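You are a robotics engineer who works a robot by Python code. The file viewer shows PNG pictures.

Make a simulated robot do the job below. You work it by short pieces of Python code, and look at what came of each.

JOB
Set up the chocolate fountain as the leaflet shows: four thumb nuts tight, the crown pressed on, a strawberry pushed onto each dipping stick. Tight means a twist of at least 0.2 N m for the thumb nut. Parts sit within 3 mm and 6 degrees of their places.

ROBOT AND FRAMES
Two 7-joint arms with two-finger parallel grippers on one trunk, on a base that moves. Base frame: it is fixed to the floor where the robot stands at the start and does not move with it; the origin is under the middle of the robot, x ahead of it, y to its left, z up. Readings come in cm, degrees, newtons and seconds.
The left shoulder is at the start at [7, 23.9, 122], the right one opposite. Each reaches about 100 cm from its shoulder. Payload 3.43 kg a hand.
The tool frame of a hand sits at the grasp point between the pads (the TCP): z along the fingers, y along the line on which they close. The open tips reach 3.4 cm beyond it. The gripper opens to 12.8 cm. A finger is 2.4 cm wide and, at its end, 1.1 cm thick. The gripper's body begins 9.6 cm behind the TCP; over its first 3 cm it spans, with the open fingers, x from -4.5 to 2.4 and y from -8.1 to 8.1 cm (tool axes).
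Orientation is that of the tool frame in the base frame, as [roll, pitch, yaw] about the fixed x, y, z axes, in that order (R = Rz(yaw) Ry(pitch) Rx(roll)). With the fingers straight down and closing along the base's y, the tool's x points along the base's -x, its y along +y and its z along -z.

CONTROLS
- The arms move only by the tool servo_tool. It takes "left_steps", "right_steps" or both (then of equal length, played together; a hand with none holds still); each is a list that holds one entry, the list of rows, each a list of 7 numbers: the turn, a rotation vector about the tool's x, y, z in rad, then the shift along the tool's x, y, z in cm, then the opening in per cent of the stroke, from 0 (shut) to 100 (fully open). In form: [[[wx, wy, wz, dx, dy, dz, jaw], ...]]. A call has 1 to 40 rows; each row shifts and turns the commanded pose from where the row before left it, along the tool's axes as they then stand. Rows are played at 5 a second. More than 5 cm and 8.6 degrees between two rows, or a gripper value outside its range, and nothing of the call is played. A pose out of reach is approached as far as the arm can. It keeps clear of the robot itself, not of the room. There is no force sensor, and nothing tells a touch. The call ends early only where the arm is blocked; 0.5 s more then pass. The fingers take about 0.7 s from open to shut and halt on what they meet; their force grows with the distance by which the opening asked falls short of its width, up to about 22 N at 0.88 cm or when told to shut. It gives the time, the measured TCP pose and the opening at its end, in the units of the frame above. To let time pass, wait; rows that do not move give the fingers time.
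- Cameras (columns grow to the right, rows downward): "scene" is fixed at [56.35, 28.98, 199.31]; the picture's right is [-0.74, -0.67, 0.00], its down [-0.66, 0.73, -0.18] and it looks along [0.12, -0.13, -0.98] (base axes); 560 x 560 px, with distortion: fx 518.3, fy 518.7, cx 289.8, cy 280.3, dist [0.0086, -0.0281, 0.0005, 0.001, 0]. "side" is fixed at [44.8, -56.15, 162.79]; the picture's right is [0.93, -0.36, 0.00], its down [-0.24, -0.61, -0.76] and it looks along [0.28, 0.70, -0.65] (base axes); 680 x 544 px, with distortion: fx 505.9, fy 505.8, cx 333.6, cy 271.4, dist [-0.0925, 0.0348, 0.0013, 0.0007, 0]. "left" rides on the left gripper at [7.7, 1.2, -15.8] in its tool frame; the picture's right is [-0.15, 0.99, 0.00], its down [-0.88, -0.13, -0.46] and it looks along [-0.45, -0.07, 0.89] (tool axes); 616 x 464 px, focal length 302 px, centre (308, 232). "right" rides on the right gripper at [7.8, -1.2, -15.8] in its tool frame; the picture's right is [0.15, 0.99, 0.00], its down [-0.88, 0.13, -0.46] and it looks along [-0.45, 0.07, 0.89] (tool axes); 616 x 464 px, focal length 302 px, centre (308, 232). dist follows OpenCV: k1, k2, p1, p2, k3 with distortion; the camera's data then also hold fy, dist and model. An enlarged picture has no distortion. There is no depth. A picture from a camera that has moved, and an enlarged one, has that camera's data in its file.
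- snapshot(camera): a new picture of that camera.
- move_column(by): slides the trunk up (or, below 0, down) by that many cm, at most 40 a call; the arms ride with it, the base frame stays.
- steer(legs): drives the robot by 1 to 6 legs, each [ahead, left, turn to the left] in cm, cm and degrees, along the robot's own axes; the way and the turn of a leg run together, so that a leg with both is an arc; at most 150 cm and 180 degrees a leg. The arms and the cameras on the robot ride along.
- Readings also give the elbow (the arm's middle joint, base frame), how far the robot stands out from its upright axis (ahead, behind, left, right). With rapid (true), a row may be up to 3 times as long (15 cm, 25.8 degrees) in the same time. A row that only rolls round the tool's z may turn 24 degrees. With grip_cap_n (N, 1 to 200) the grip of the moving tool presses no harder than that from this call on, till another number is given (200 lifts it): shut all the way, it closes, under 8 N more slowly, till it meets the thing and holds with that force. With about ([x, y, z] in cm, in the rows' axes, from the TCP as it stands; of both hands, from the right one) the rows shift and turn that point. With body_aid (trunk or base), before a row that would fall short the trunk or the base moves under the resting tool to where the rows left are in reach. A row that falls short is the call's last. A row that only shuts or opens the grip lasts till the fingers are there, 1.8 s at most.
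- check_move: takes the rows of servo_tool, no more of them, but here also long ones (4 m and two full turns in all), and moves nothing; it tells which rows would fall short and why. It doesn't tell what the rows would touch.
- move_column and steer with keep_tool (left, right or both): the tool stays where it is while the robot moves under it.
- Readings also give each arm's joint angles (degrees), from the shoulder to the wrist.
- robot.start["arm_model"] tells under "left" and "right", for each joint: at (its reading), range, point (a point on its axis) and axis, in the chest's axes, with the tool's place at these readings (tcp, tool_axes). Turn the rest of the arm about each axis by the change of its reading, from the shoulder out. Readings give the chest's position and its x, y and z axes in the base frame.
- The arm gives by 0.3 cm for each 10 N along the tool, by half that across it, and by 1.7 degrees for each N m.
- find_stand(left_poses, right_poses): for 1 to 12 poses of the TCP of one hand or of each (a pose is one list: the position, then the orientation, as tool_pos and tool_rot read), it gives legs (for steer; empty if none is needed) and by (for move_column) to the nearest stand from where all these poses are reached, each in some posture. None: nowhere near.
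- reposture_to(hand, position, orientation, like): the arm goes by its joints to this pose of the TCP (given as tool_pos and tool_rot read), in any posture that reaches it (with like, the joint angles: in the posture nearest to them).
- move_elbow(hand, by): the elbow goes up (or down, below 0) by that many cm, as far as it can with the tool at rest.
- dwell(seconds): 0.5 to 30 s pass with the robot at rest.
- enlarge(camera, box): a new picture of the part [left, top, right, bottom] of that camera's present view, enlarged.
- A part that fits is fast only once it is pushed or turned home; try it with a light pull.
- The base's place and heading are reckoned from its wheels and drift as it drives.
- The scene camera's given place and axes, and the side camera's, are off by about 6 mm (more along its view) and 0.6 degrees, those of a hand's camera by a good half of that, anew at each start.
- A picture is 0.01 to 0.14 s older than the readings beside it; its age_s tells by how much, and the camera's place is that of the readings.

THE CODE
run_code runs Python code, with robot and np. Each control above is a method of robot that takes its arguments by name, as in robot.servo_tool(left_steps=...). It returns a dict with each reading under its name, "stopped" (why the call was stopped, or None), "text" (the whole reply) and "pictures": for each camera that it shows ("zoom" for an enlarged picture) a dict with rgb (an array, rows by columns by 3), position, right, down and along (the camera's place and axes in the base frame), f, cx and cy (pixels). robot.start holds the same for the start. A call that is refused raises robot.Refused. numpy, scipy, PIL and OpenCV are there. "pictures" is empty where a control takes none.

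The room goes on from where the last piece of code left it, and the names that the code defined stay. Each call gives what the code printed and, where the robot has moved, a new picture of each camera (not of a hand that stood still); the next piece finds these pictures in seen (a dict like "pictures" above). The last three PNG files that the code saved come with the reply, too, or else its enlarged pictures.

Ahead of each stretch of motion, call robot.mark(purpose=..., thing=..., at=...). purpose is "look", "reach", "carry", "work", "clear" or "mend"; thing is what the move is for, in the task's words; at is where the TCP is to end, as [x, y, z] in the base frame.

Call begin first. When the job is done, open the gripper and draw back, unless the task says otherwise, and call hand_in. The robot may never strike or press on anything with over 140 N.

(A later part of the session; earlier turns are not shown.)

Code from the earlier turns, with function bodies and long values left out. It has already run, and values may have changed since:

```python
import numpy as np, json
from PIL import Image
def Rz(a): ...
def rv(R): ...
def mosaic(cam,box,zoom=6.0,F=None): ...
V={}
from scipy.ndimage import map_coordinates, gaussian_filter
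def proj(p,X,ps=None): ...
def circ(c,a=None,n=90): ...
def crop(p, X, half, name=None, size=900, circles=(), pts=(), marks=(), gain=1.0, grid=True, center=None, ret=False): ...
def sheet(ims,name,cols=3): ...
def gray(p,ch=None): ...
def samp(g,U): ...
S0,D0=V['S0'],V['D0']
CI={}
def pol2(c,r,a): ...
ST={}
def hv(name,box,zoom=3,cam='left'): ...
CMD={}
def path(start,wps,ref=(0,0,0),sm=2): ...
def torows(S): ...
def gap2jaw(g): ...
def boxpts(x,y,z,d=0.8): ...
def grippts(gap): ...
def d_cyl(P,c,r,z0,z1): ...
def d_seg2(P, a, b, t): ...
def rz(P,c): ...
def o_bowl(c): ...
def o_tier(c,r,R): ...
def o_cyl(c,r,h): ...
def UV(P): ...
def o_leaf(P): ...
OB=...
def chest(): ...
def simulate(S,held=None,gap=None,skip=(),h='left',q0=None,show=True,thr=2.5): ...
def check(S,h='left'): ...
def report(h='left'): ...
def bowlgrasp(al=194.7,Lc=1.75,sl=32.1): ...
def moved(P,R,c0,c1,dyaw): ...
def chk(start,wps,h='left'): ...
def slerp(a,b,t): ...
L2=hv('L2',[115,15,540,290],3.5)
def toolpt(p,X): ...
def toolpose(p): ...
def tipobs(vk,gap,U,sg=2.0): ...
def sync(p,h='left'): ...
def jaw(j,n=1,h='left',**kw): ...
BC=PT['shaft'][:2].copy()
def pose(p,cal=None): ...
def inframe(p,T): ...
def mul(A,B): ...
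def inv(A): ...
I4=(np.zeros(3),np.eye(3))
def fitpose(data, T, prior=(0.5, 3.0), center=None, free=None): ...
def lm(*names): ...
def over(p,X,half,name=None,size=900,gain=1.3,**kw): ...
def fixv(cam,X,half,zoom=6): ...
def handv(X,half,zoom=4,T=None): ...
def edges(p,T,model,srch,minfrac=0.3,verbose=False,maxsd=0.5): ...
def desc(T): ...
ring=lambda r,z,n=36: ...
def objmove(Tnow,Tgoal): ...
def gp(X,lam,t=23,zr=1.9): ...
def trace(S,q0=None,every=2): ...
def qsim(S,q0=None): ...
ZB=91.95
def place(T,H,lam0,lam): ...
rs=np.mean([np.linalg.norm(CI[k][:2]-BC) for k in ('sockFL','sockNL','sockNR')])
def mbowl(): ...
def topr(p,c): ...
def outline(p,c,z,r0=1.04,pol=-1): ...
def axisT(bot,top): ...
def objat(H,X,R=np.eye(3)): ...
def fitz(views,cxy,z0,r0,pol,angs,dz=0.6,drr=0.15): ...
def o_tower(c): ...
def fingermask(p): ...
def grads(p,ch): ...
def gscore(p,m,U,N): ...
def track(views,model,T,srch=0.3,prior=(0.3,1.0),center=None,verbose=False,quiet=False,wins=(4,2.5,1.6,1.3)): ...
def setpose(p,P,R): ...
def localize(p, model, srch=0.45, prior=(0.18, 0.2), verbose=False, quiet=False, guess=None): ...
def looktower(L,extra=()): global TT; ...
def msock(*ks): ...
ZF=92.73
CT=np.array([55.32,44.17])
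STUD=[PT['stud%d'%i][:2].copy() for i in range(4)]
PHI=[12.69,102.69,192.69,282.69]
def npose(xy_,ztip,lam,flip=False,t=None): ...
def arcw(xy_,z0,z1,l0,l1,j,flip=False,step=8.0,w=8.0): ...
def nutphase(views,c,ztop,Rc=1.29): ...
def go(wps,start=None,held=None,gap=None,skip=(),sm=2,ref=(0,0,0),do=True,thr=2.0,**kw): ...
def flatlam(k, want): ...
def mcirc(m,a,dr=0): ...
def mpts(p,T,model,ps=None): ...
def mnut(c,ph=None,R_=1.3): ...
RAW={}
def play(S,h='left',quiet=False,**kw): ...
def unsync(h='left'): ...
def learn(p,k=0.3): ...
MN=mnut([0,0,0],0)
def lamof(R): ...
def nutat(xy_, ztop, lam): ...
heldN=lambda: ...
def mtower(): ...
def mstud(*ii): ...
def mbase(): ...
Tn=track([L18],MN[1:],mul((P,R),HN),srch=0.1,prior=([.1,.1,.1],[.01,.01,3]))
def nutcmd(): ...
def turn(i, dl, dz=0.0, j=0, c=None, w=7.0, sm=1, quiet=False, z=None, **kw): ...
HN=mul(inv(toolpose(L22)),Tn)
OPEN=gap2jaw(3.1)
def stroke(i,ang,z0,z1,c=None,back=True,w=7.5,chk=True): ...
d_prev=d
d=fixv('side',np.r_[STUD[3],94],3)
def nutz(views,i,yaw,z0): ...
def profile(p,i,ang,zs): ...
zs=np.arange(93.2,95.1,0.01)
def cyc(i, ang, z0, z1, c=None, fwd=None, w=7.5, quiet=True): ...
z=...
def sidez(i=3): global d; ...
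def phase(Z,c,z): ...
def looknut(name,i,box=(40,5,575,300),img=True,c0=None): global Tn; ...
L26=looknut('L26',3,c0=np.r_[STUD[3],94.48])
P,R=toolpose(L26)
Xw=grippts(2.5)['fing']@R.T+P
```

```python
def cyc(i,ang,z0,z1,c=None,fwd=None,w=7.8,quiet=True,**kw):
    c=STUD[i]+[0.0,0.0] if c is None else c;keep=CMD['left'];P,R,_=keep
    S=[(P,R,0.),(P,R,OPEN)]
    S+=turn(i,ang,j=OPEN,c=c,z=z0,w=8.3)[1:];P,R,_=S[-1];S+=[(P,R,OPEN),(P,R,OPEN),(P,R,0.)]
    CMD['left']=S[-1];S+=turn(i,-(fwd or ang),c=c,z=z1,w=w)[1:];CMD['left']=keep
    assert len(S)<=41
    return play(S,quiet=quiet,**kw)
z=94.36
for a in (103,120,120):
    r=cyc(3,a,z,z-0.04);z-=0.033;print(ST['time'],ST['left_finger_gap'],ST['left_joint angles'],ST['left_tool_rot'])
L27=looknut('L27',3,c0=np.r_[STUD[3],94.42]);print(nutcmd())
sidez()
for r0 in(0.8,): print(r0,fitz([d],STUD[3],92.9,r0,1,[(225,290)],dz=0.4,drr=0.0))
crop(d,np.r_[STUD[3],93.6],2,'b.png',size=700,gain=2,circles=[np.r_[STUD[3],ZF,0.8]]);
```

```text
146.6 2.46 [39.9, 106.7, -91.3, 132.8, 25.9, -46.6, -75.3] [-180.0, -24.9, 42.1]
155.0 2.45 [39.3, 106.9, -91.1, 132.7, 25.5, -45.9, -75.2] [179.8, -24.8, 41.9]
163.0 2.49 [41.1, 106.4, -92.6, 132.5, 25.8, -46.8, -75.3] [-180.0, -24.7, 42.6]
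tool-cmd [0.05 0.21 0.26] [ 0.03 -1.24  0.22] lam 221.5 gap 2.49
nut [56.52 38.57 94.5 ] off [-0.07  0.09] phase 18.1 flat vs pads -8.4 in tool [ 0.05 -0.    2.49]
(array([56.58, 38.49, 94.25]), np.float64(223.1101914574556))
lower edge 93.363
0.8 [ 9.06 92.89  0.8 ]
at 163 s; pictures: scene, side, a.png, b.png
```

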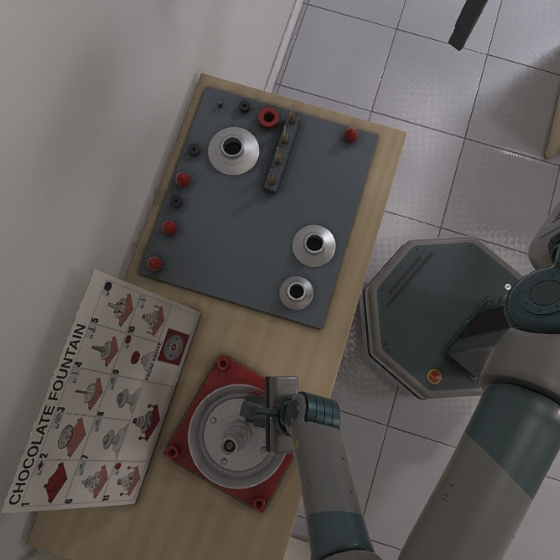

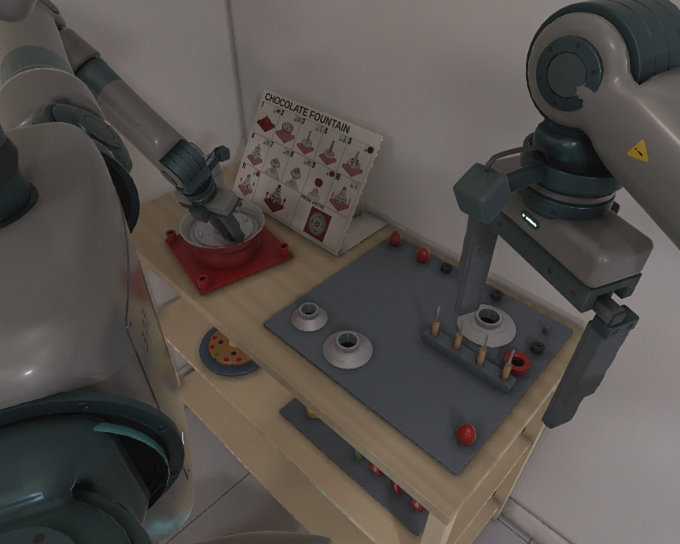

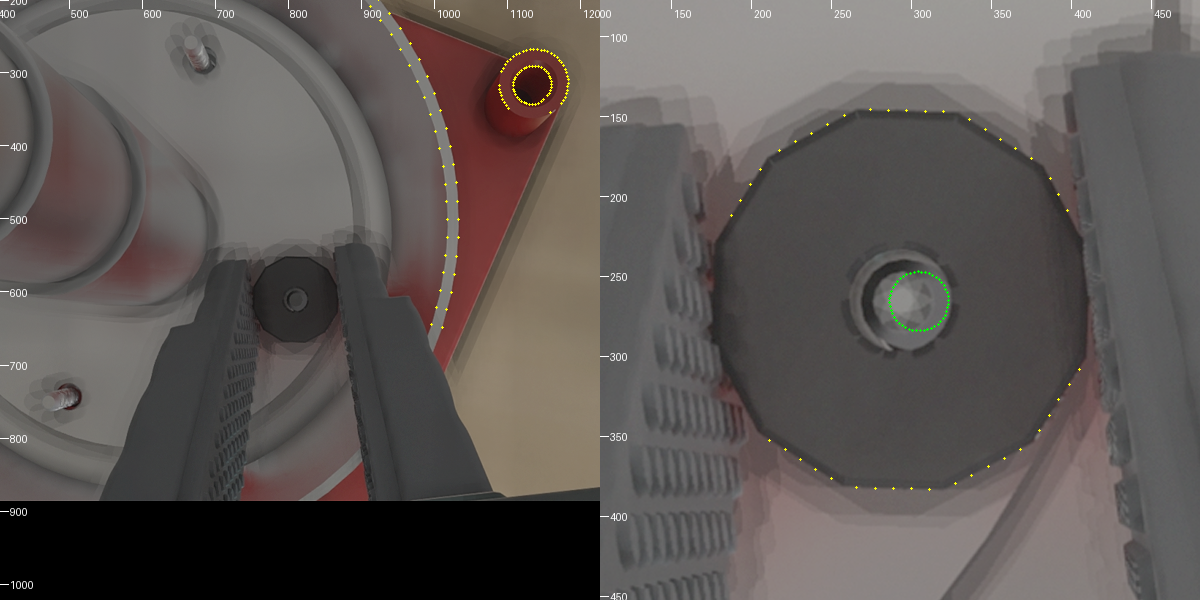

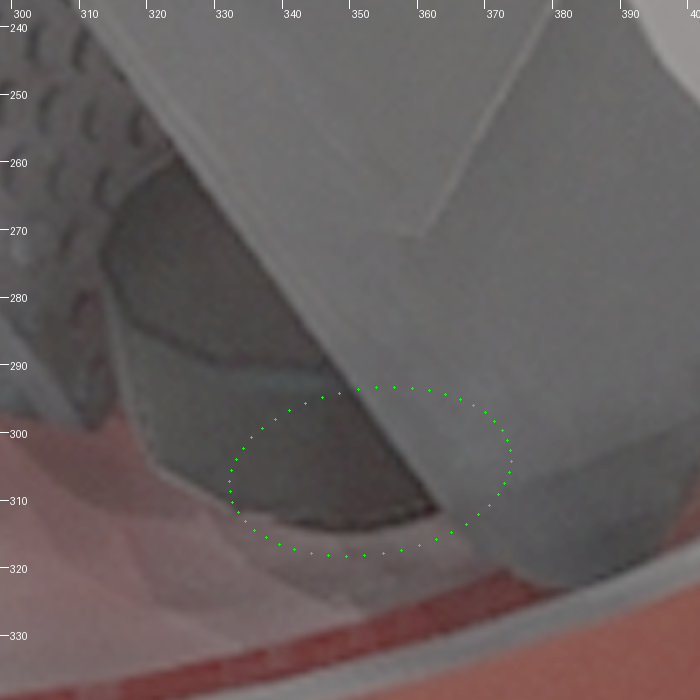

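```python
def basecheck(quiet=False):
    s=fixv('scene',np.r_[BC,91],16);d=fixv('side',np.r_[BC,91],16)
    T=track([s,d],msock('sockFL','sockNR','sockFR','sockNL'),I4,srch=0.25,prior=([.3,.3,.005],[.005,.005,2]),center=np.r_[BC,90],quiet=quiet)
    Tb=track([s,d],mbowl(),I4,srch=0.25,prior=([.3,.3,.05],[.2,.2,.01]),center=np.r_[BC,94],quiet=quiet)
    return T,Tb,s,d
T,Tb,s,dd_=basecheck()
sheet([over(s,np.r_[BC,91],16,size=800),over(dd_,np.r_[BC,91],16,size=800)],'a.png')
```

```text
track d [-0.01  0.   -0.01] [ 0.   -0.   -0.13] sd [0.   0.   0.   0.   0.   0.02] sc:FL 36/0.19 sc:FLi 39/0.20 sc:FR 34/0.27 sc:FRi 33/0.18 sc:NL 25/0.27 sc:NLi 38/0.16 si:NR 37/0.27 si:NRi 40/0.36 si:FR 36/0.15 si:FRi 39/0.44 si:NL 42/0.12 si:NLi 40/0.43
track d [ 0.01 -0.08 -0.01] [0.04 0.01 0.  ] sd [0.   0.01 0.01 0.06 0.06 0.01] sc:rim 97/0.10 sc:rimI 97/0.18 si:rim 94/0.08 si:rimI 88/0.08
at 163 s; pictures: a.png
```

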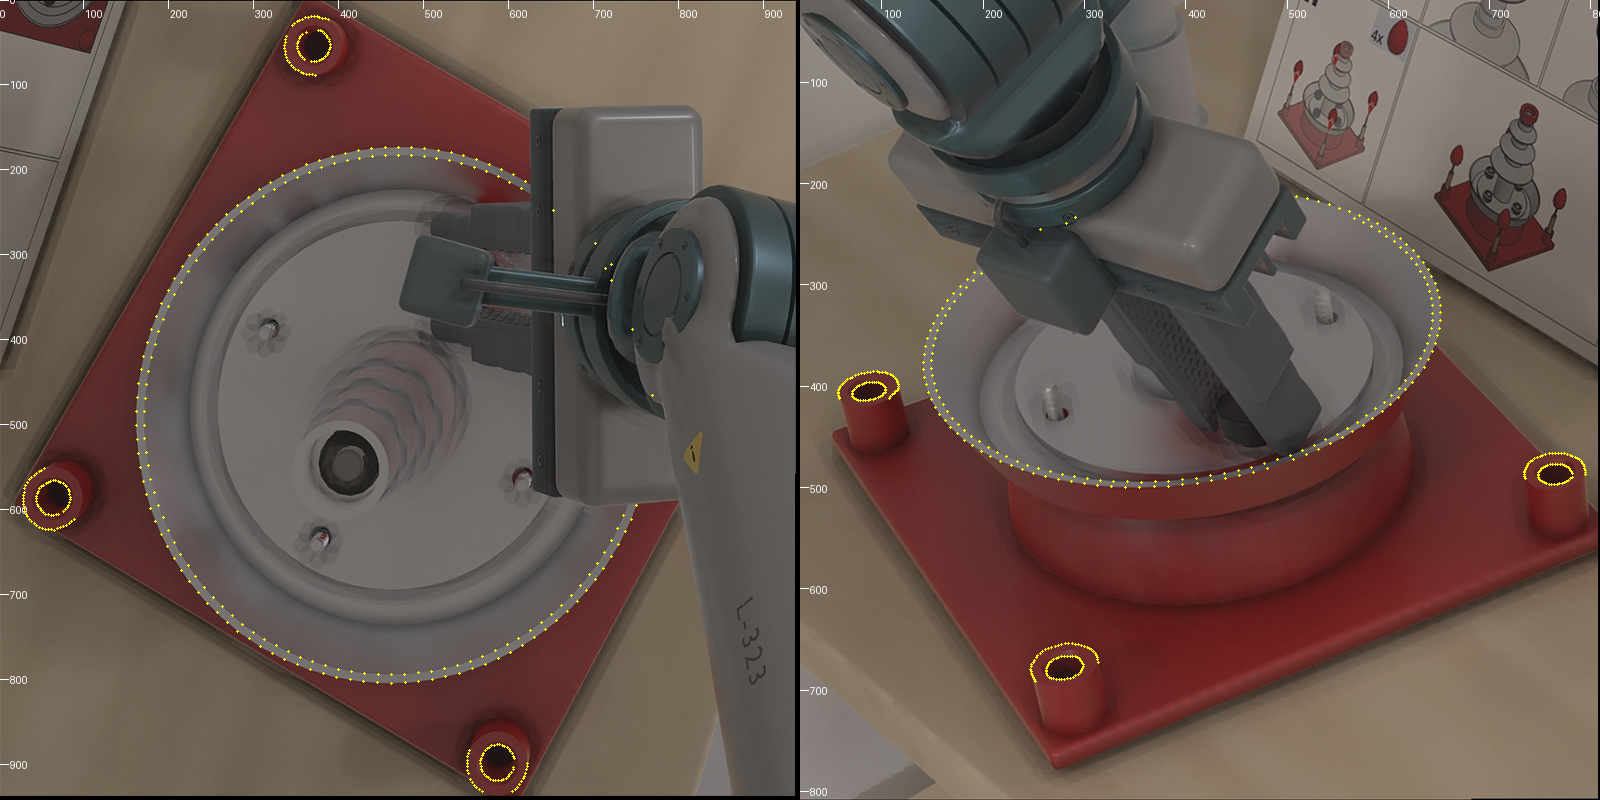

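```python
BW=np.array([55.22,44.07]);OB['bowl']=o_bowl([*BW,ZB])
for k,a in dict(sockFL=45,sockNL=135,sockNR=225,sockFR=315).items(): CI[k]=np.r_[pol2(BC,rs,12.58+a),zs_ if False else 89.52,1.2]
OPEN=gap2jaw(3.0)
def quickbase():
    s=mosaic('scene',[160,350,330,515],3)
    T=track([s],msock('sockFL','sockNR','sockFR','sockNL'),I4,srch=0.5,prior=([.5,.5,.005],[.005,.005,3]),center=np.r_[BC,90],quiet=True)
    return (T[0]+T[1]@np.r_[BC,90])[:2]-BC,np.degrees(rv(T[1])[2])
def nutstate(i,z):
    L=hv('Lq',(40,5,575,300),2.5);P,R=localize(L,mbase(),guess=CMD['left'][0],quiet=True)
    Z=hv('Zq',[262,165,362,240],6);Z['_ps']=L['_ps'];ph,x=phase(Z,STUD[i],z)
    Tq=track([Z],MN[1:],(np.r_[STUD[i]+x[1:],z],Rz(ph)),srch=0.05,prior=([.2,.2,.3],[.01,.01,8]),quiet=True);yaw=np.degrees(np.arctan2(Tq[1][1,0],Tq[1][0,0]))
    rel=(yaw+15-lamof(R)+15)%30-15;e=np.degrees(rv(R@CMD['left'][1].T))
    print('  lam %.1f gap %.2f nut z %.2f off %s phase %.1f rel %.1f err %s %s intool %s'%(lamof(R),ST['left_finger_gap'],Tq[0][2],Tq[0][:2]-STUD[i],yaw%30,rel,P-CMD['left'][0],e,R.T@(Tq[0]-P)))
    return yaw%30,rel
def back(i,ang,z,c=None):
    c=STUD[i] if c is None else c;P,R,_=CMD['left'];S=[(P,R,0.),(P,R,OPEN)]+turn(i,ang,j=OPEN,c=c,z=z,w=8.3)[1:];P,R,_=S[-1]
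    play(S+[(P,R,OPEN),(P,R,OPEN),(P,R,0.)],quiet=True)
def careful(i,ang,z,zn,seg=3,c=None):
    back(i,ang,z,c);ph0,rel0=nutstate(i,zn)
    for k in range(seg):
        play(turn(i,-ang/seg,c=STUD[i] if c is None else c,z=z-0.01*(k+1),w=7.5),quiet=True);ph,rel=nutstate(i,zn);b=quickbase();slip=(rel-rel0+15)%30-15
        print('    base',b[0],round(b[1],2),'slip %.1f'%slip)
        if abs(slip)>4 or abs(b[1])>0.5: return True
    return False
print(nutstate(3,94.42),quickbase())
done=careful(3,111.6,94.36,94.42)
```

```text
lam 222.5 gap 2.49 nut z 94.43 off [-0.02  0.01] phase 18.2 rel -9.4 err [0.1  0.12 0.18] [ 0.43 -1.04  0.28] intool [ 0.05 -0.01  2.49]
(np.float64(18.156005704165935), np.float64(-9.36924751860903)) (array([-0.04, -0.02]), np.float64(-0.13200300652633204))
  lam 334.3 gap 2.48 nut z 94.43 off [-0.02  0.02] phase 12.3 rel -7.0 err [-0.3   0.16  0.14] [ 0.31 -0.29  0.52] intool [-0.06 -0.01  2.48]
  lam 296.4 gap 2.47 nut z 94.42 off [-0.02  0.02] phase 5.6 rel -5.8 err [-0.17  0.29  0.13] [ 0.36 -0.55  0.38] intool [-0.06 -0.    2.48]
    base [-0.   -0.01] -0.02 slip 1.2
  lam 259.4 gap 2.47 nut z 94.42 off [-0.01  0.02] phase 29.3 rel -5.1 err [0.03 0.3  0.12] [ 0.37 -0.77  0.63] intool [-0.05 -0.    2.46]
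    base [-0.02 -0.  ] -0.05 slip 2.0
  lam 222.1 gap 2.46 nut z 94.42 off [-0.02  0.01] phase 23.3 rel -3.9 err [0.15 0.17 0.11] [ 0.3  -1.09  0.17] intool [-0.02 -0.    2.47]
    base [-0.03 -0.  ] -0.05 slip 3.2
at 172 s; pictures: scene, side, 584_zoom.png, 585_zoom.png, 586_zoom.png
```

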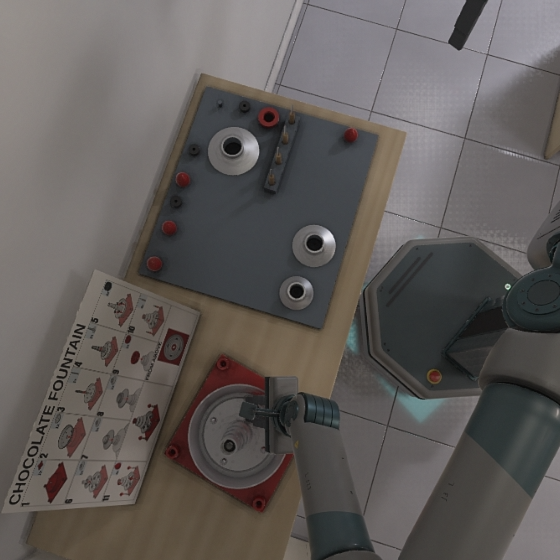

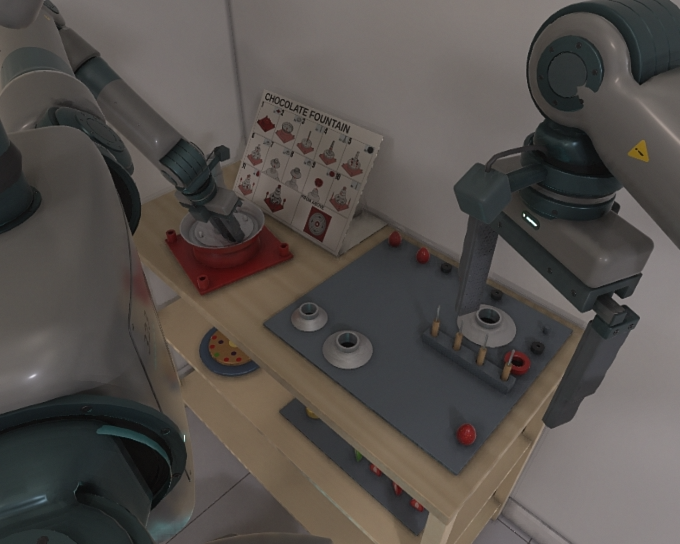

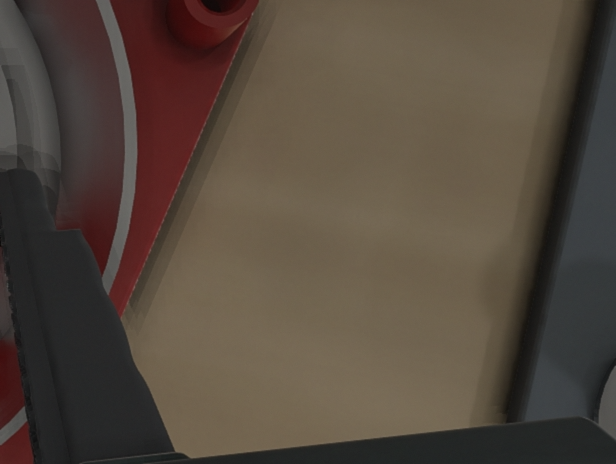

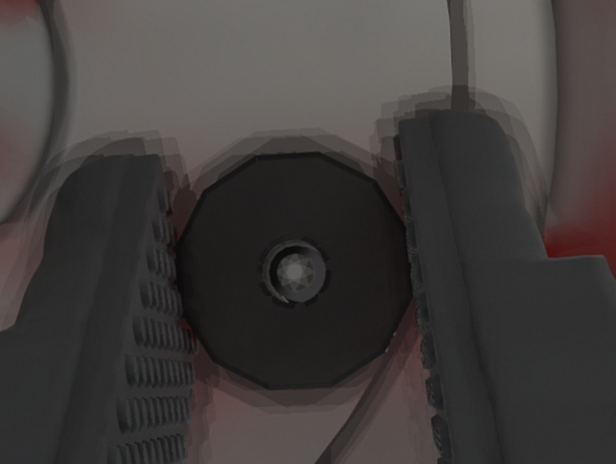

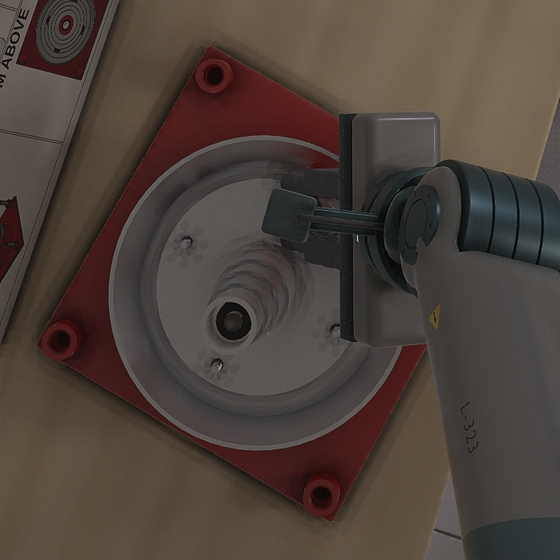

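```python
d_9=d
d=fixv('side',np.r_[STUD[3],94],3)
def collar(p,i=3,r0=0.8,ang=(245,285)):
    zs=np.arange(92.5,93.4,0.005);a=np.linspace(*ang,21)
    pr=np.array([samp(gray(p),proj(p,circ([*STUD[i],z,r0],a))).mean() for z in zs]);g=-np.gradient(pr);w=np.clip(g,0,None)**4;return (zs*w).sum()/w.sum()
print([round(collar(p),3) for p in(d_prev,d_9,d)])
sheet([crop(p,np.r_[STUD[3],93.3],1.6,size=520,gain=2) for p in(d_prev,d_9,d)],'a.png')
# collar size from the nuts still on the tray
sheet([crop(D0,CI[k][:3]-[0,0,1],1.8,size=520,gain=2.2,circles=[np.r_[CI[k][:2],86.72,0.8]]) for k in('nut1','nut2')]+[crop(L2,CI['nut1'][:3]-[0,0,1],1.8,size=520,gain=2.2,circles=[np.r_[CI['nut1'][:2],86.72,0.8]])],'b.png')
```

```text
[np.float64(93.143), np.float64(92.888), np.float64(92.86)]
at 172 s; pictures: a.png, b.png
```

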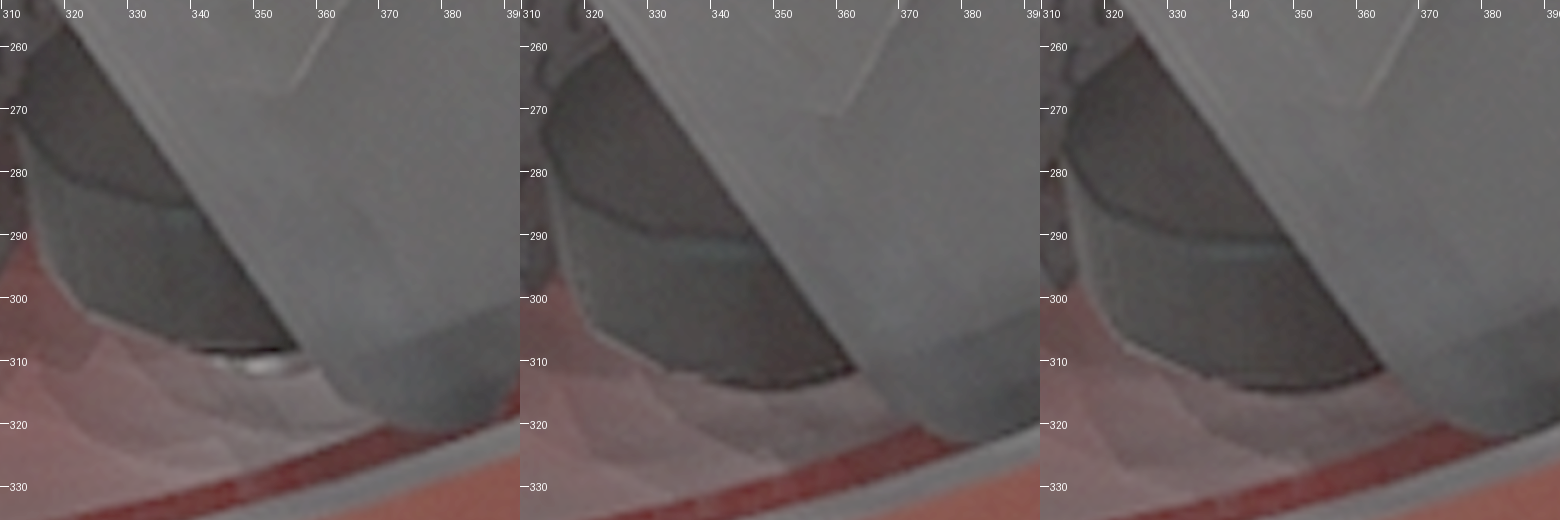

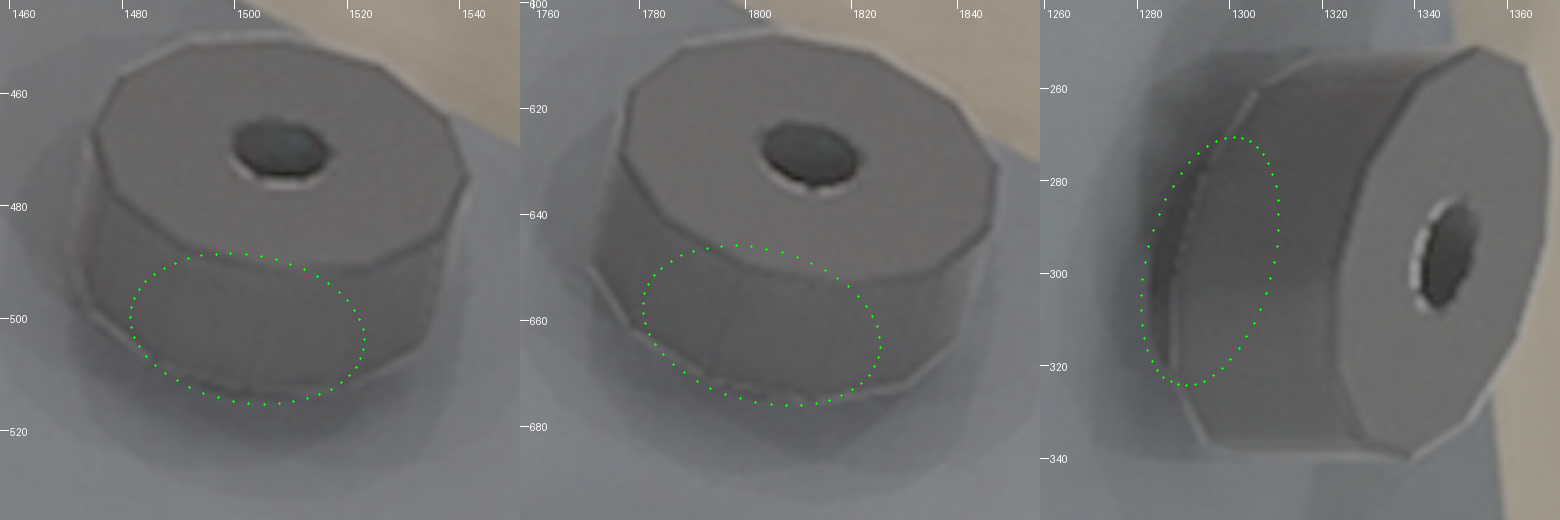

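```python
for a in (116,120):
    r=cyc(3,a,94.34,94.31);print(ST['time'],ST['left_finger_gap'])
nutstate(3,94.38);d=fixv('side',np.r_[STUD[3],94],3);print('collar',collar(d))
def careful(i,segs,z,zn,c=None,bk=None):
    back(i,sum(segs) if bk is None else bk,z,c);ph0,rel0=nutstate(i,zn)
    for k,a in enumerate(segs):
        play(turn(i,-a,c=STUD[i] if c is None else c,z=z-0.01*(k+1),w=7.5),quiet=True);ph,rel=nutstate(i,zn);b=quickbase();slip=(ph-(ph0-a)+15)%30-15;ph0=ph
        print('    base',b[0],round(b[1],2),'slip %.1f'%slip)
        if abs(slip)>4 or abs(b[1])>0.5: return True
    return False
Image.new('RGB',(8,8)).save('a.png')
```

```text
180.3 2.44
188.5 2.46
  lam 222.0 gap 2.46 nut z 94.38 off [-0.04  0.01] phase 1.7 rel 4.6 err [0.07 0.13 0.17] [ 0.33 -1.24  0.22] intool [ 0.02 -0.    2.57]
collar 92.82740299626515
at 188 s; pictures: scene, side, a.png
```

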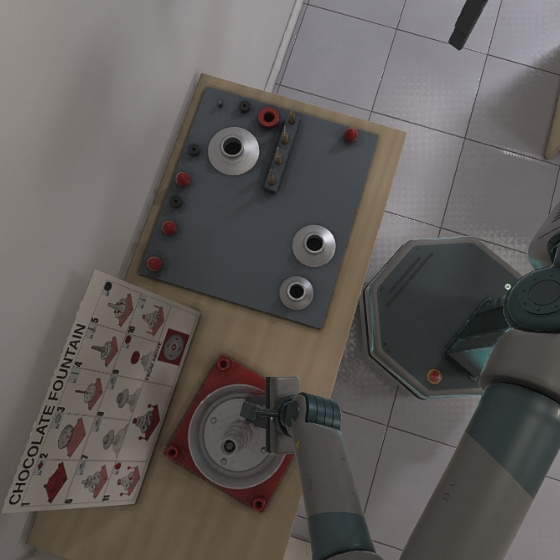

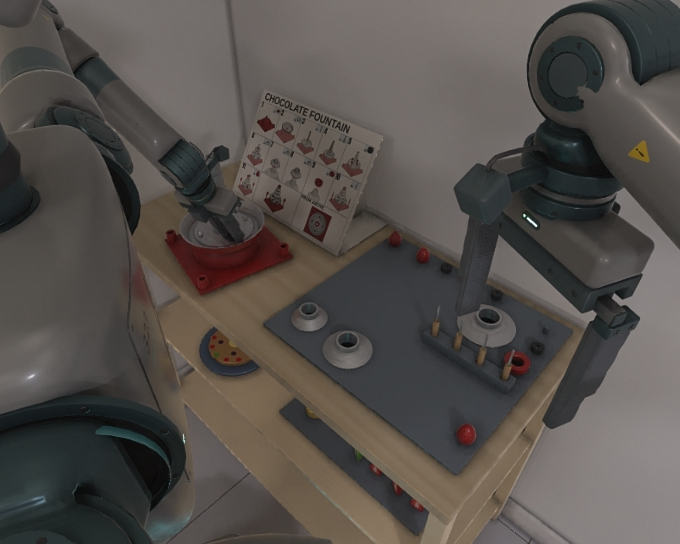

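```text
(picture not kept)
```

```python
jaw(OPEN);nutstate(3,94.38)
for a in (47,47):
    play(turn(3,a,j=OPEN,z=94.34,w=8),quiet=True);nutstate(3,94.38)
jaw(0);ph0,_=nutstate(3,94.38)
play(turn(3,-44,z=94.32,w=7),quiet=True);ph,rel=nutstate(3,94.38);print(quickbase())
d=fixv('side',np.r_[STUD[3],94],3)
sheet([crop(V['Zq'],np.r_[STUD[3],94.38],2,size=520,gain=2),crop(d,np.r_[STUD[3],93.6],2,size=520,gain=2)],'a.png')
```

```text
gap 3.0 None
  lam 223.4 gap 3.00 nut z 94.38 off [-0.04  0.02] phase 28.9 rel 0.4 err [-0.31  0.08  0.16] [ 0.43 -0.44  0.31] intool [0.33 0.24 2.69]
  lam 269.9 gap 3.01 nut z 94.39 off [-0.02  0.02] phase 25.2 rel 10.3 err [-0.23  0.1   0.1 ] [ 0.49 -0.4   0.64] intool [0.14 0.21 2.57]
  lam 315.8 gap 2.97 nut z 94.37 off [-0.03  0.02] phase 25.9 rel -4.9 err [-0.19  0.18  0.06] [ 0.78 -0.46  0.62] intool [ 0.03 -0.03  2.48]
gap 2.49 None
  lam 315.8 gap 2.49 nut z 94.37 off [-0.03  0.02] phase 25.9 rel -5.0 err [-0.21  0.17  0.05] [ 0.78 -0.43  0.65] intool [ 0.02 -0.    2.47]
  lam 271.8 gap 2.48 nut z 94.37 off [-0.02  0.02] phase 12.2 rel -4.6 err [-0.04  0.25  0.07] [ 0.42 -0.63  0.15] intool [ 0.02 -0.    2.47]
(array([-0.1 , -0.01]), np.float64(-0.3666867428429399))
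at 196 s; pictures: scene, left, side, a.png
```

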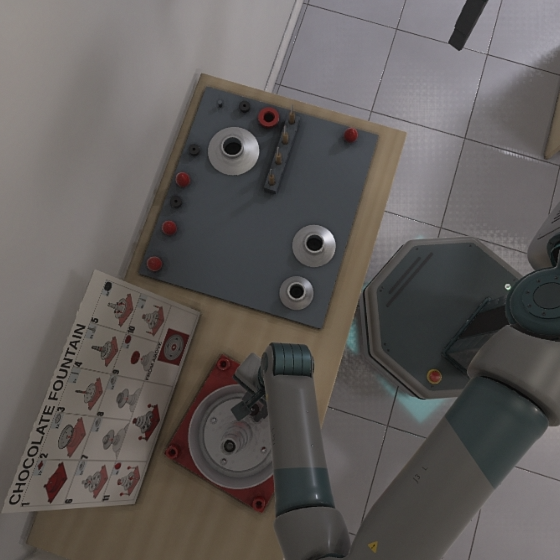

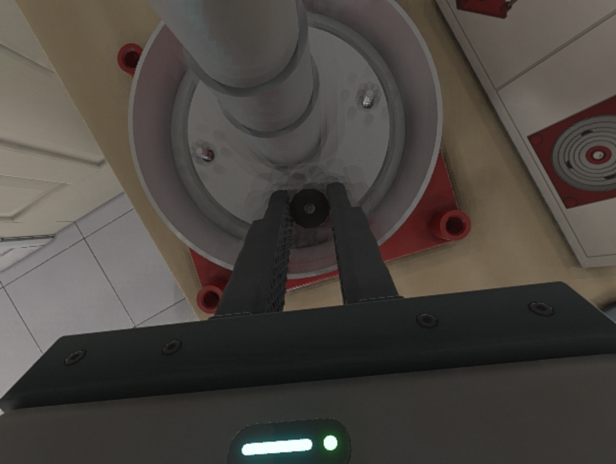

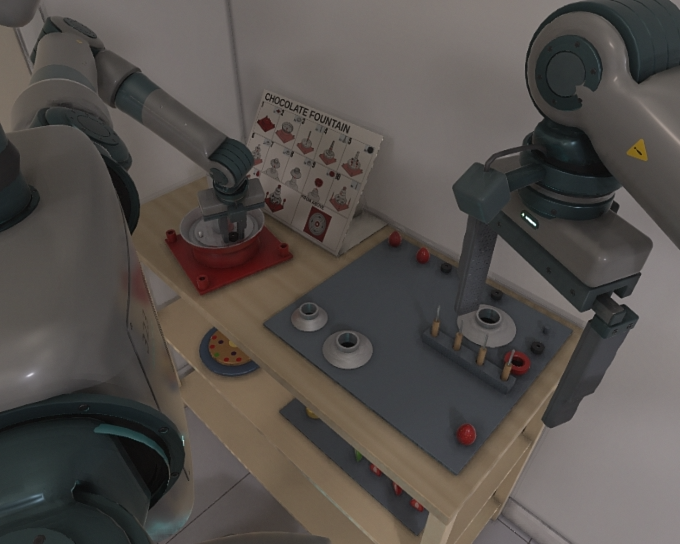

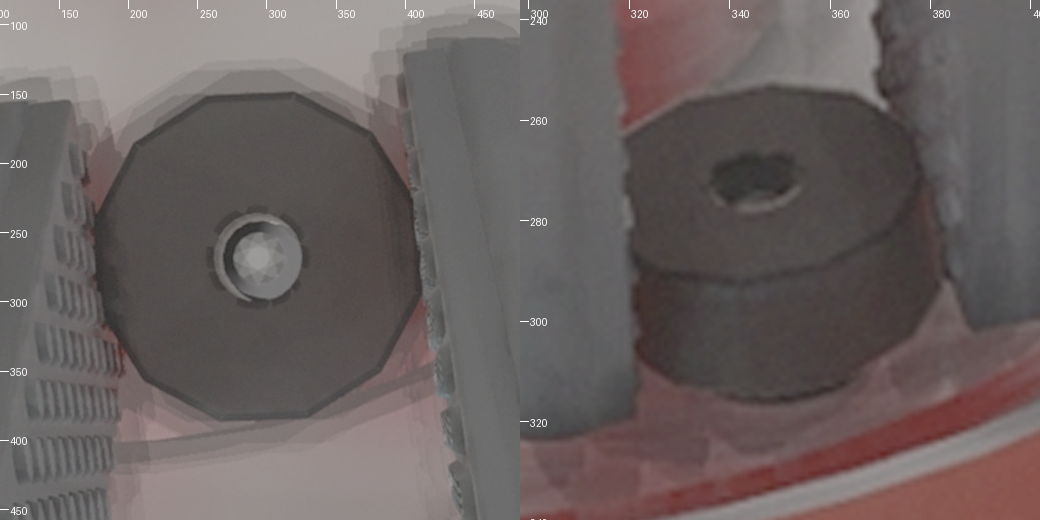

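```python
BYAW=12.69
def rebase(quiet=False):
    global BC,BW,CT,STUD,PHI,BYAW
    s=mosaic('scene',[160,350,330,515],5);d=mosaic('side',[160,205,300,295],6)
    T=track([s,d],msock('sockFL','sockNR','sockFR','sockNL'),I4,srch=0.5,prior=([.5,.5,.005],[.005,.005,3]),center=np.r_[BC,90],quiet=True)
    f=lambda v:(T[0]+T[1]@np.r_[v[:2],90])[:2];dy=np.degrees(rv(T[1])[2]);db=f(BC)-BC
    BC,BW,CT=f(BC),f(BW),f(CT);STUD=[f(v) for v in STUD];PHI=[a+dy for a in PHI];BYAW+=dy
    for k in('sockFL','sockNR','sockFR','sockNL'): CI[k][:2]=f(CI[k])
    Tb=track([s,d],mbowl(),I4,srch=0.2,prior=([.2,.2,.02],[.05,.05,.01]),center=np.r_[BC,94],quiet=True);dbw=(Tb[0]+Tb[1]@np.r_[BW,94])[:2]-BW;BW=BW+dbw
    OB['tower']=o_tower([*CT,ZF-.34]);OB['bowl']=o_bowl([*BW,ZB])
    if not quiet: print('base moved',db,round(dy,2),'bowl',dbw,'BC',BC,'yaw %.2f'%BYAW)
    return db,dy,s,d
old=STUD[3].copy();rebase()
CC=old+[0.2,-0.1]
play(turn(3,-47,z=94.31,w=7,c=CC),quiet=True);ph,rel=nutstate(3,94.36);print(quickbase())
jaw(OPEN);nutstate(3,94.36)
Image.new('RGB',(8,8)).save('a.png')
```

```text
base moved [-0.06  0.02] -0.22 bowl [ 0.02 -0.  ] BC [55.26 44.16] yaw 12.47
  lam 226.2 gap 2.44 nut z 94.35 off [-0.01  0.01] phase 26.8 rel -4.4 err [-0.16  0.24  0.04] [ 0.71 -0.85  0.41] intool [ 0.04 -0.01  2.47]
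(array([-0.01, -0.01]), np.float64(-0.042265693112783796))
gap 2.96 None
  lam 225.7 gap 2.96 nut z 94.36 off [-0.04  0.03] phase 26.8 rel -3.9 err [-0.38  0.21  0.05] [ 0.51 -0.88  0.22] intool [0.2  0.09 2.54]
at 198 s; pictures: scene, left, side, a.png
```

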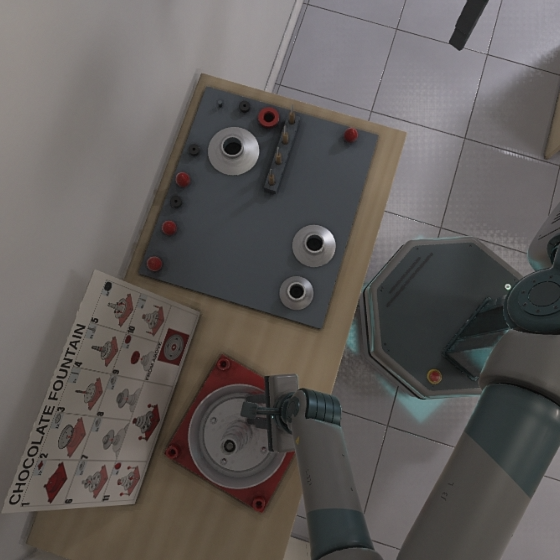

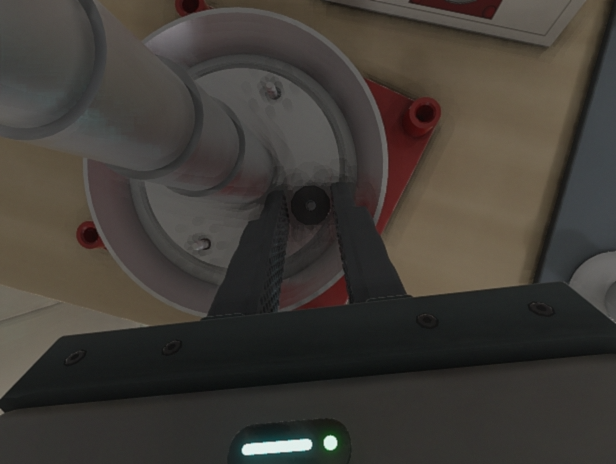

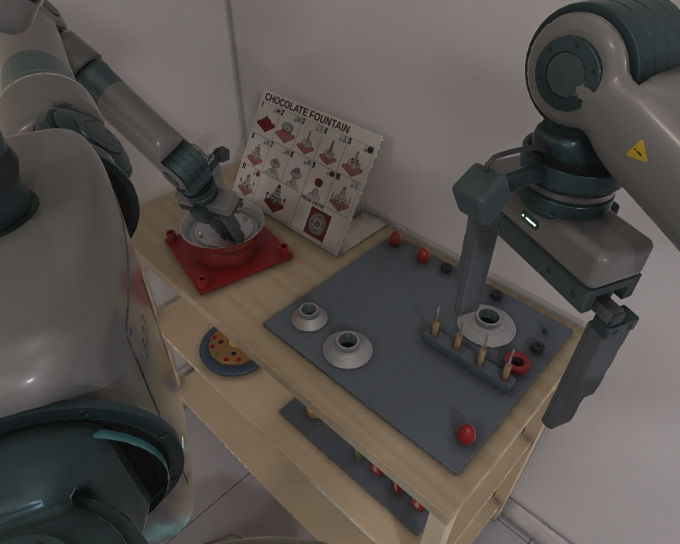

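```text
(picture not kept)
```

```python
sync(V['Lq']);RAW['left']=CMD['left'][:2];print(nutcmd())
def backopen(i,ang,z,zn,c=None):
    c=STUD[i] if c is None else c
    play(turn(i,ang,j=OPEN,c=c,z=z,w=8.3),quiet=True);return nutstate(i,zn)
ph0,rel=backopen(3,86,94.36,94.35)
jaw(0);ph0,_=nutstate(3,94.35)
for a in (45,45):
    play(turn(3,-a,z=94.35,w=7),quiet=True);ph,rel=nutstate(3,94.35);b=quickbase();slip=(ph-(ph0-a)+15)%30-15;ph0=ph;print('   base',b,'slip',slip)
    if abs(slip)>4 or abs(b[1])>0.5: break
Image.new('RGB',(8,8)).save('a.png')
```

```text
sync [-0.38  0.21  0.05] [ 0.51 -0.88  0.22]
(array([56.43, 38.62, 94.38]), np.float64(225.71920880003475))
  lam 312.9 gap 2.96 nut z 94.36 off [-0.04  0.04] phase 27.0 rel -0.8 err [ 0.02  0.04 -0.09] [-0.18  0.52  0.08] intool [ 0.32 -0.02  2.48]
gap 2.46 None
  lam 313.0 gap 2.46 nut z 94.36 off [-0.04  0.04] phase 27.0 rel -1.1 err [ 0.03  0.03 -0.09] [-0.27  0.47  0.13] intool [ 0.33 -0.01  2.48]
  lam 268.1 gap 2.44 nut z 94.34 off [-0.03  0.04] phase 12.1 rel -1.1 err [ 0.02  0.   -0.08] [-0.05  0.49  0.36] intool [ 0.32 -0.02  2.49]
   base (array([-0.01, -0.01]), np.float64(-0.007143188593705773)) slip 0.11534717178476228
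  lam 222.6 gap 2.44 nut z 94.34 off [-0.05  0.03] phase 26.7 rel -0.9 err [-0.03 -0.   -0.07] [-0.05  0.56  0.09] intool [ 0.31 -0.02  2.49]
   base (array([-0.02, -0.02]), np.float64(-0.07043503787656591)) slip -0.389298220971682
at 206 s; pictures: scene, left, side, a.png
```

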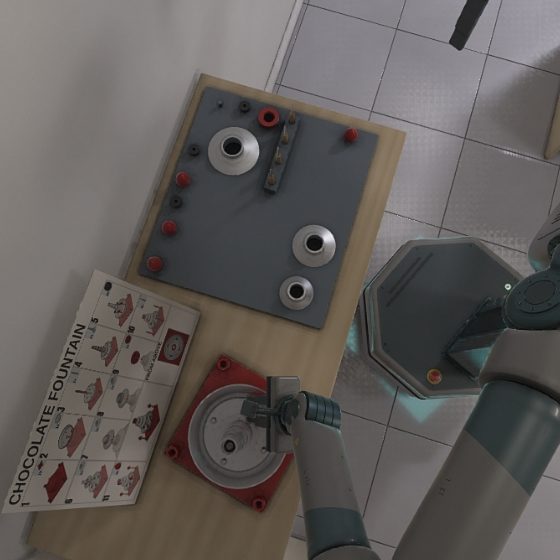

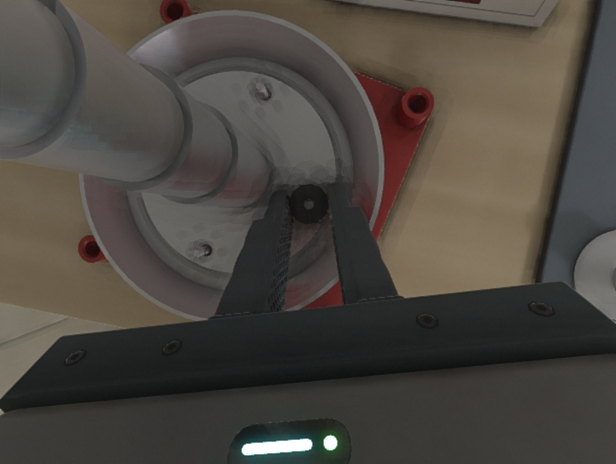

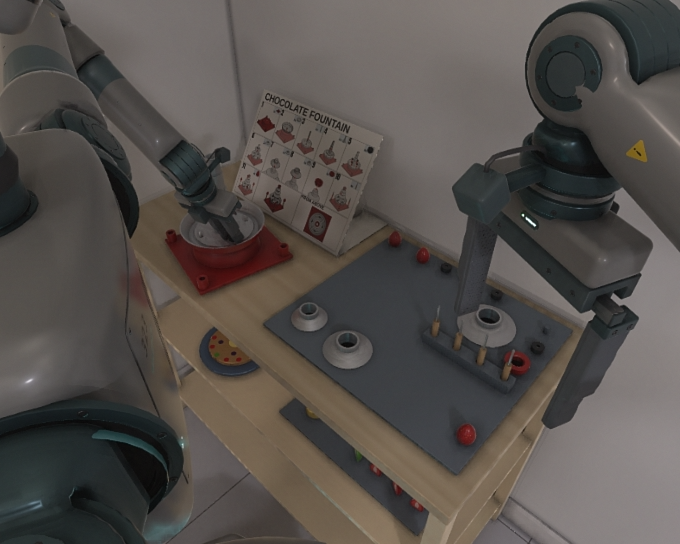

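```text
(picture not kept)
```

```python
def careful(i,segs,z,zn,rel=0,c=None):
    A=sum(segs)
    back(i,A+rel,z,c);ph0,rel0=nutstate(i,zn)
    for k,a in enumerate(segs):
        a=a+(rel if k==len(segs)-1 else 0)
        play(turn(i,-a,c=STUD[i] if c is None else c,z=z-0.008*(k+1),w=7.5),quiet=True);ph,rel1=nutstate(i,zn);b=quickbase();slip=(ph-(ph0-a)+15)%30-15;ph0=ph
        print('    base',b[0],round(b[1],2),'slip %.1f'%slip)
        if abs(slip)>3 or abs(b[1])>0.6: return True
    return False
for n in range(2):
    done=careful(3,[40,40,40],94.42-0.03*n,94.33)
    if done: break
d=fixv('side',np.r_[STUD[3],94],3);print('collar',collar(d))
sheet([crop(V['Zq'],np.r_[STUD[3],94.38],2,size=520,gain=2),crop(d,np.r_[STUD[3],93.6],2,size=520,gain=2)],'a.png')
```

```text
lam 342.0 gap 2.44 nut z 94.29 off [-0.12  0.03] phase 26.5 rel -0.5 err [ 0.06 -0.   -0.12] [-0.03  0.46 -0.04] intool [ 0.39 -0.01  2.63]
  lam 301.8 gap 2.44 nut z 94.30 off [-0.11  0.04] phase 16.8 rel -0.0 err [-0.01 -0.08 -0.07] [ 0.01 -0.06  0.23] intool [ 0.38 -0.01  2.64]
    base [ 0.01 -0.01] 0.05 slip 0.3
  lam 262.5 gap 2.45 nut z 94.32 off [-0.09  0.06] phase 6.6 rel -0.9 err [-0.08 -0.1  -0.06] [0.07 0.3  0.12] intool [ 0.39 -0.02  2.63]
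    base [-0.   -0.01] 0.02 slip -0.2
  lam 222.3 gap 2.48 nut z 94.32 off [-0.11  0.04] phase 0.3 rel 3.0 err [-0.15 -0.03 -0.05] [-0.29  0.23  0.7 ] intool [ 0.33 -0.01  2.59]
    base [-0.   -0.01] 0.0 slip 3.7
collar 92.76031696475704
at 216 s; pictures: scene, side, a.png
```

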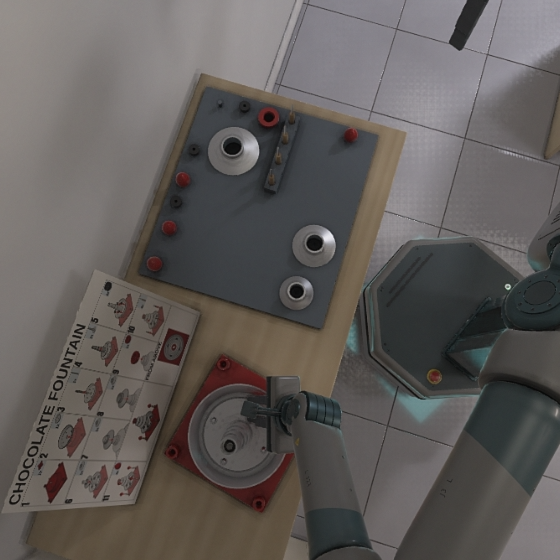

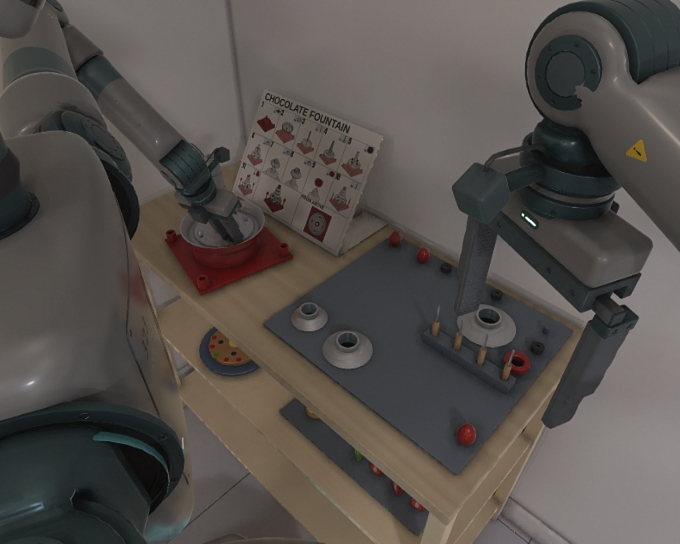

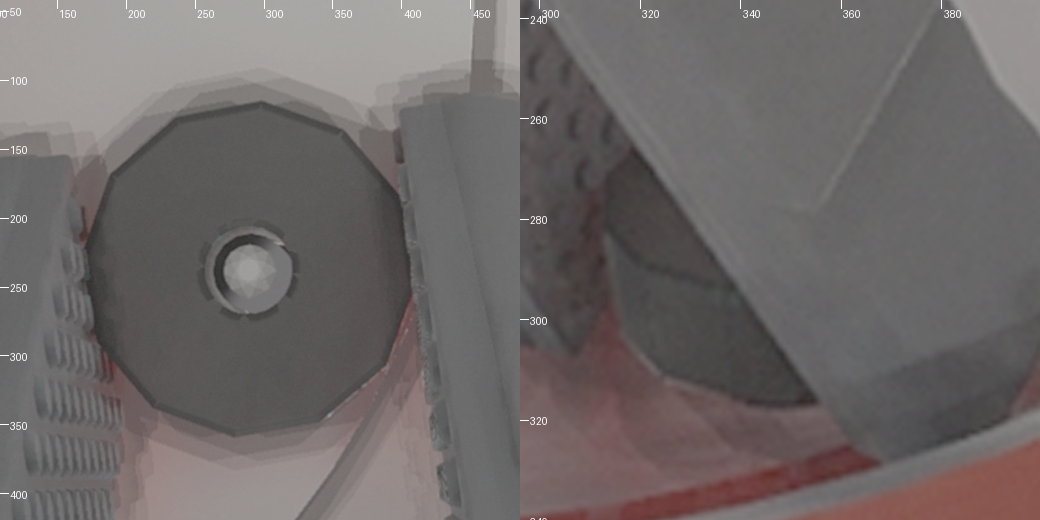

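```python
for a in (5,5):
    S=turn(3,-a,z=94.39,w=2.5);simulate(S,gap=2.55,skip=['stud3'],thr=0.6);play(S,quiet=True);nutstate(3,94.32);print(quickbase())
sheet([crop(V['Zq'],np.r_[STUD[3],94.38],2,size=520,gain=2)],'a.png')
```

```text
rows 3 ikerr 0.01 margins [ 99  39  60  11 139  69  95] qend [ 33 108 -87 133  24 -42 -77] elbow [ 29.  43. 144.] 
  near: [('fing', 'tower', 0.29, 3), ('fing', 'bowl', 0.36, 3)]
  lam 217.1 gap 2.49 nut z 94.32 off [-0.12  0.03] phase 27.3 rel 5.2 err [-0.14 -0.02 -0.05] [-0.08  0.12  0.34] intool [ 0.3  -0.01  2.58]
(array([-0., -0.]), np.float64(0.01244254636350229))
rows 3 ikerr 0.01 margins [ 98  38  60  11 140  73  91] qend [ 32 109 -87 132  22 -38 -81] elbow [ 29.  43. 145.] 
  near: [('fing', 'tower', 0.29, 0), ('fing', 'bowl', 0.36, 1)]
  lam 212.4 gap 2.49 nut z 94.32 off [-0.12  0.03] phase 27.0 rel 9.6 err [-0.08  0.02 -0.06] [ 0.09 -0.06  0.59] intool [ 0.22 -0.01  2.54]
(array([ 0., -0.]), np.float64(0.0067986688450406485))
at 218 s; pictures: scene, left, side, a.png
```

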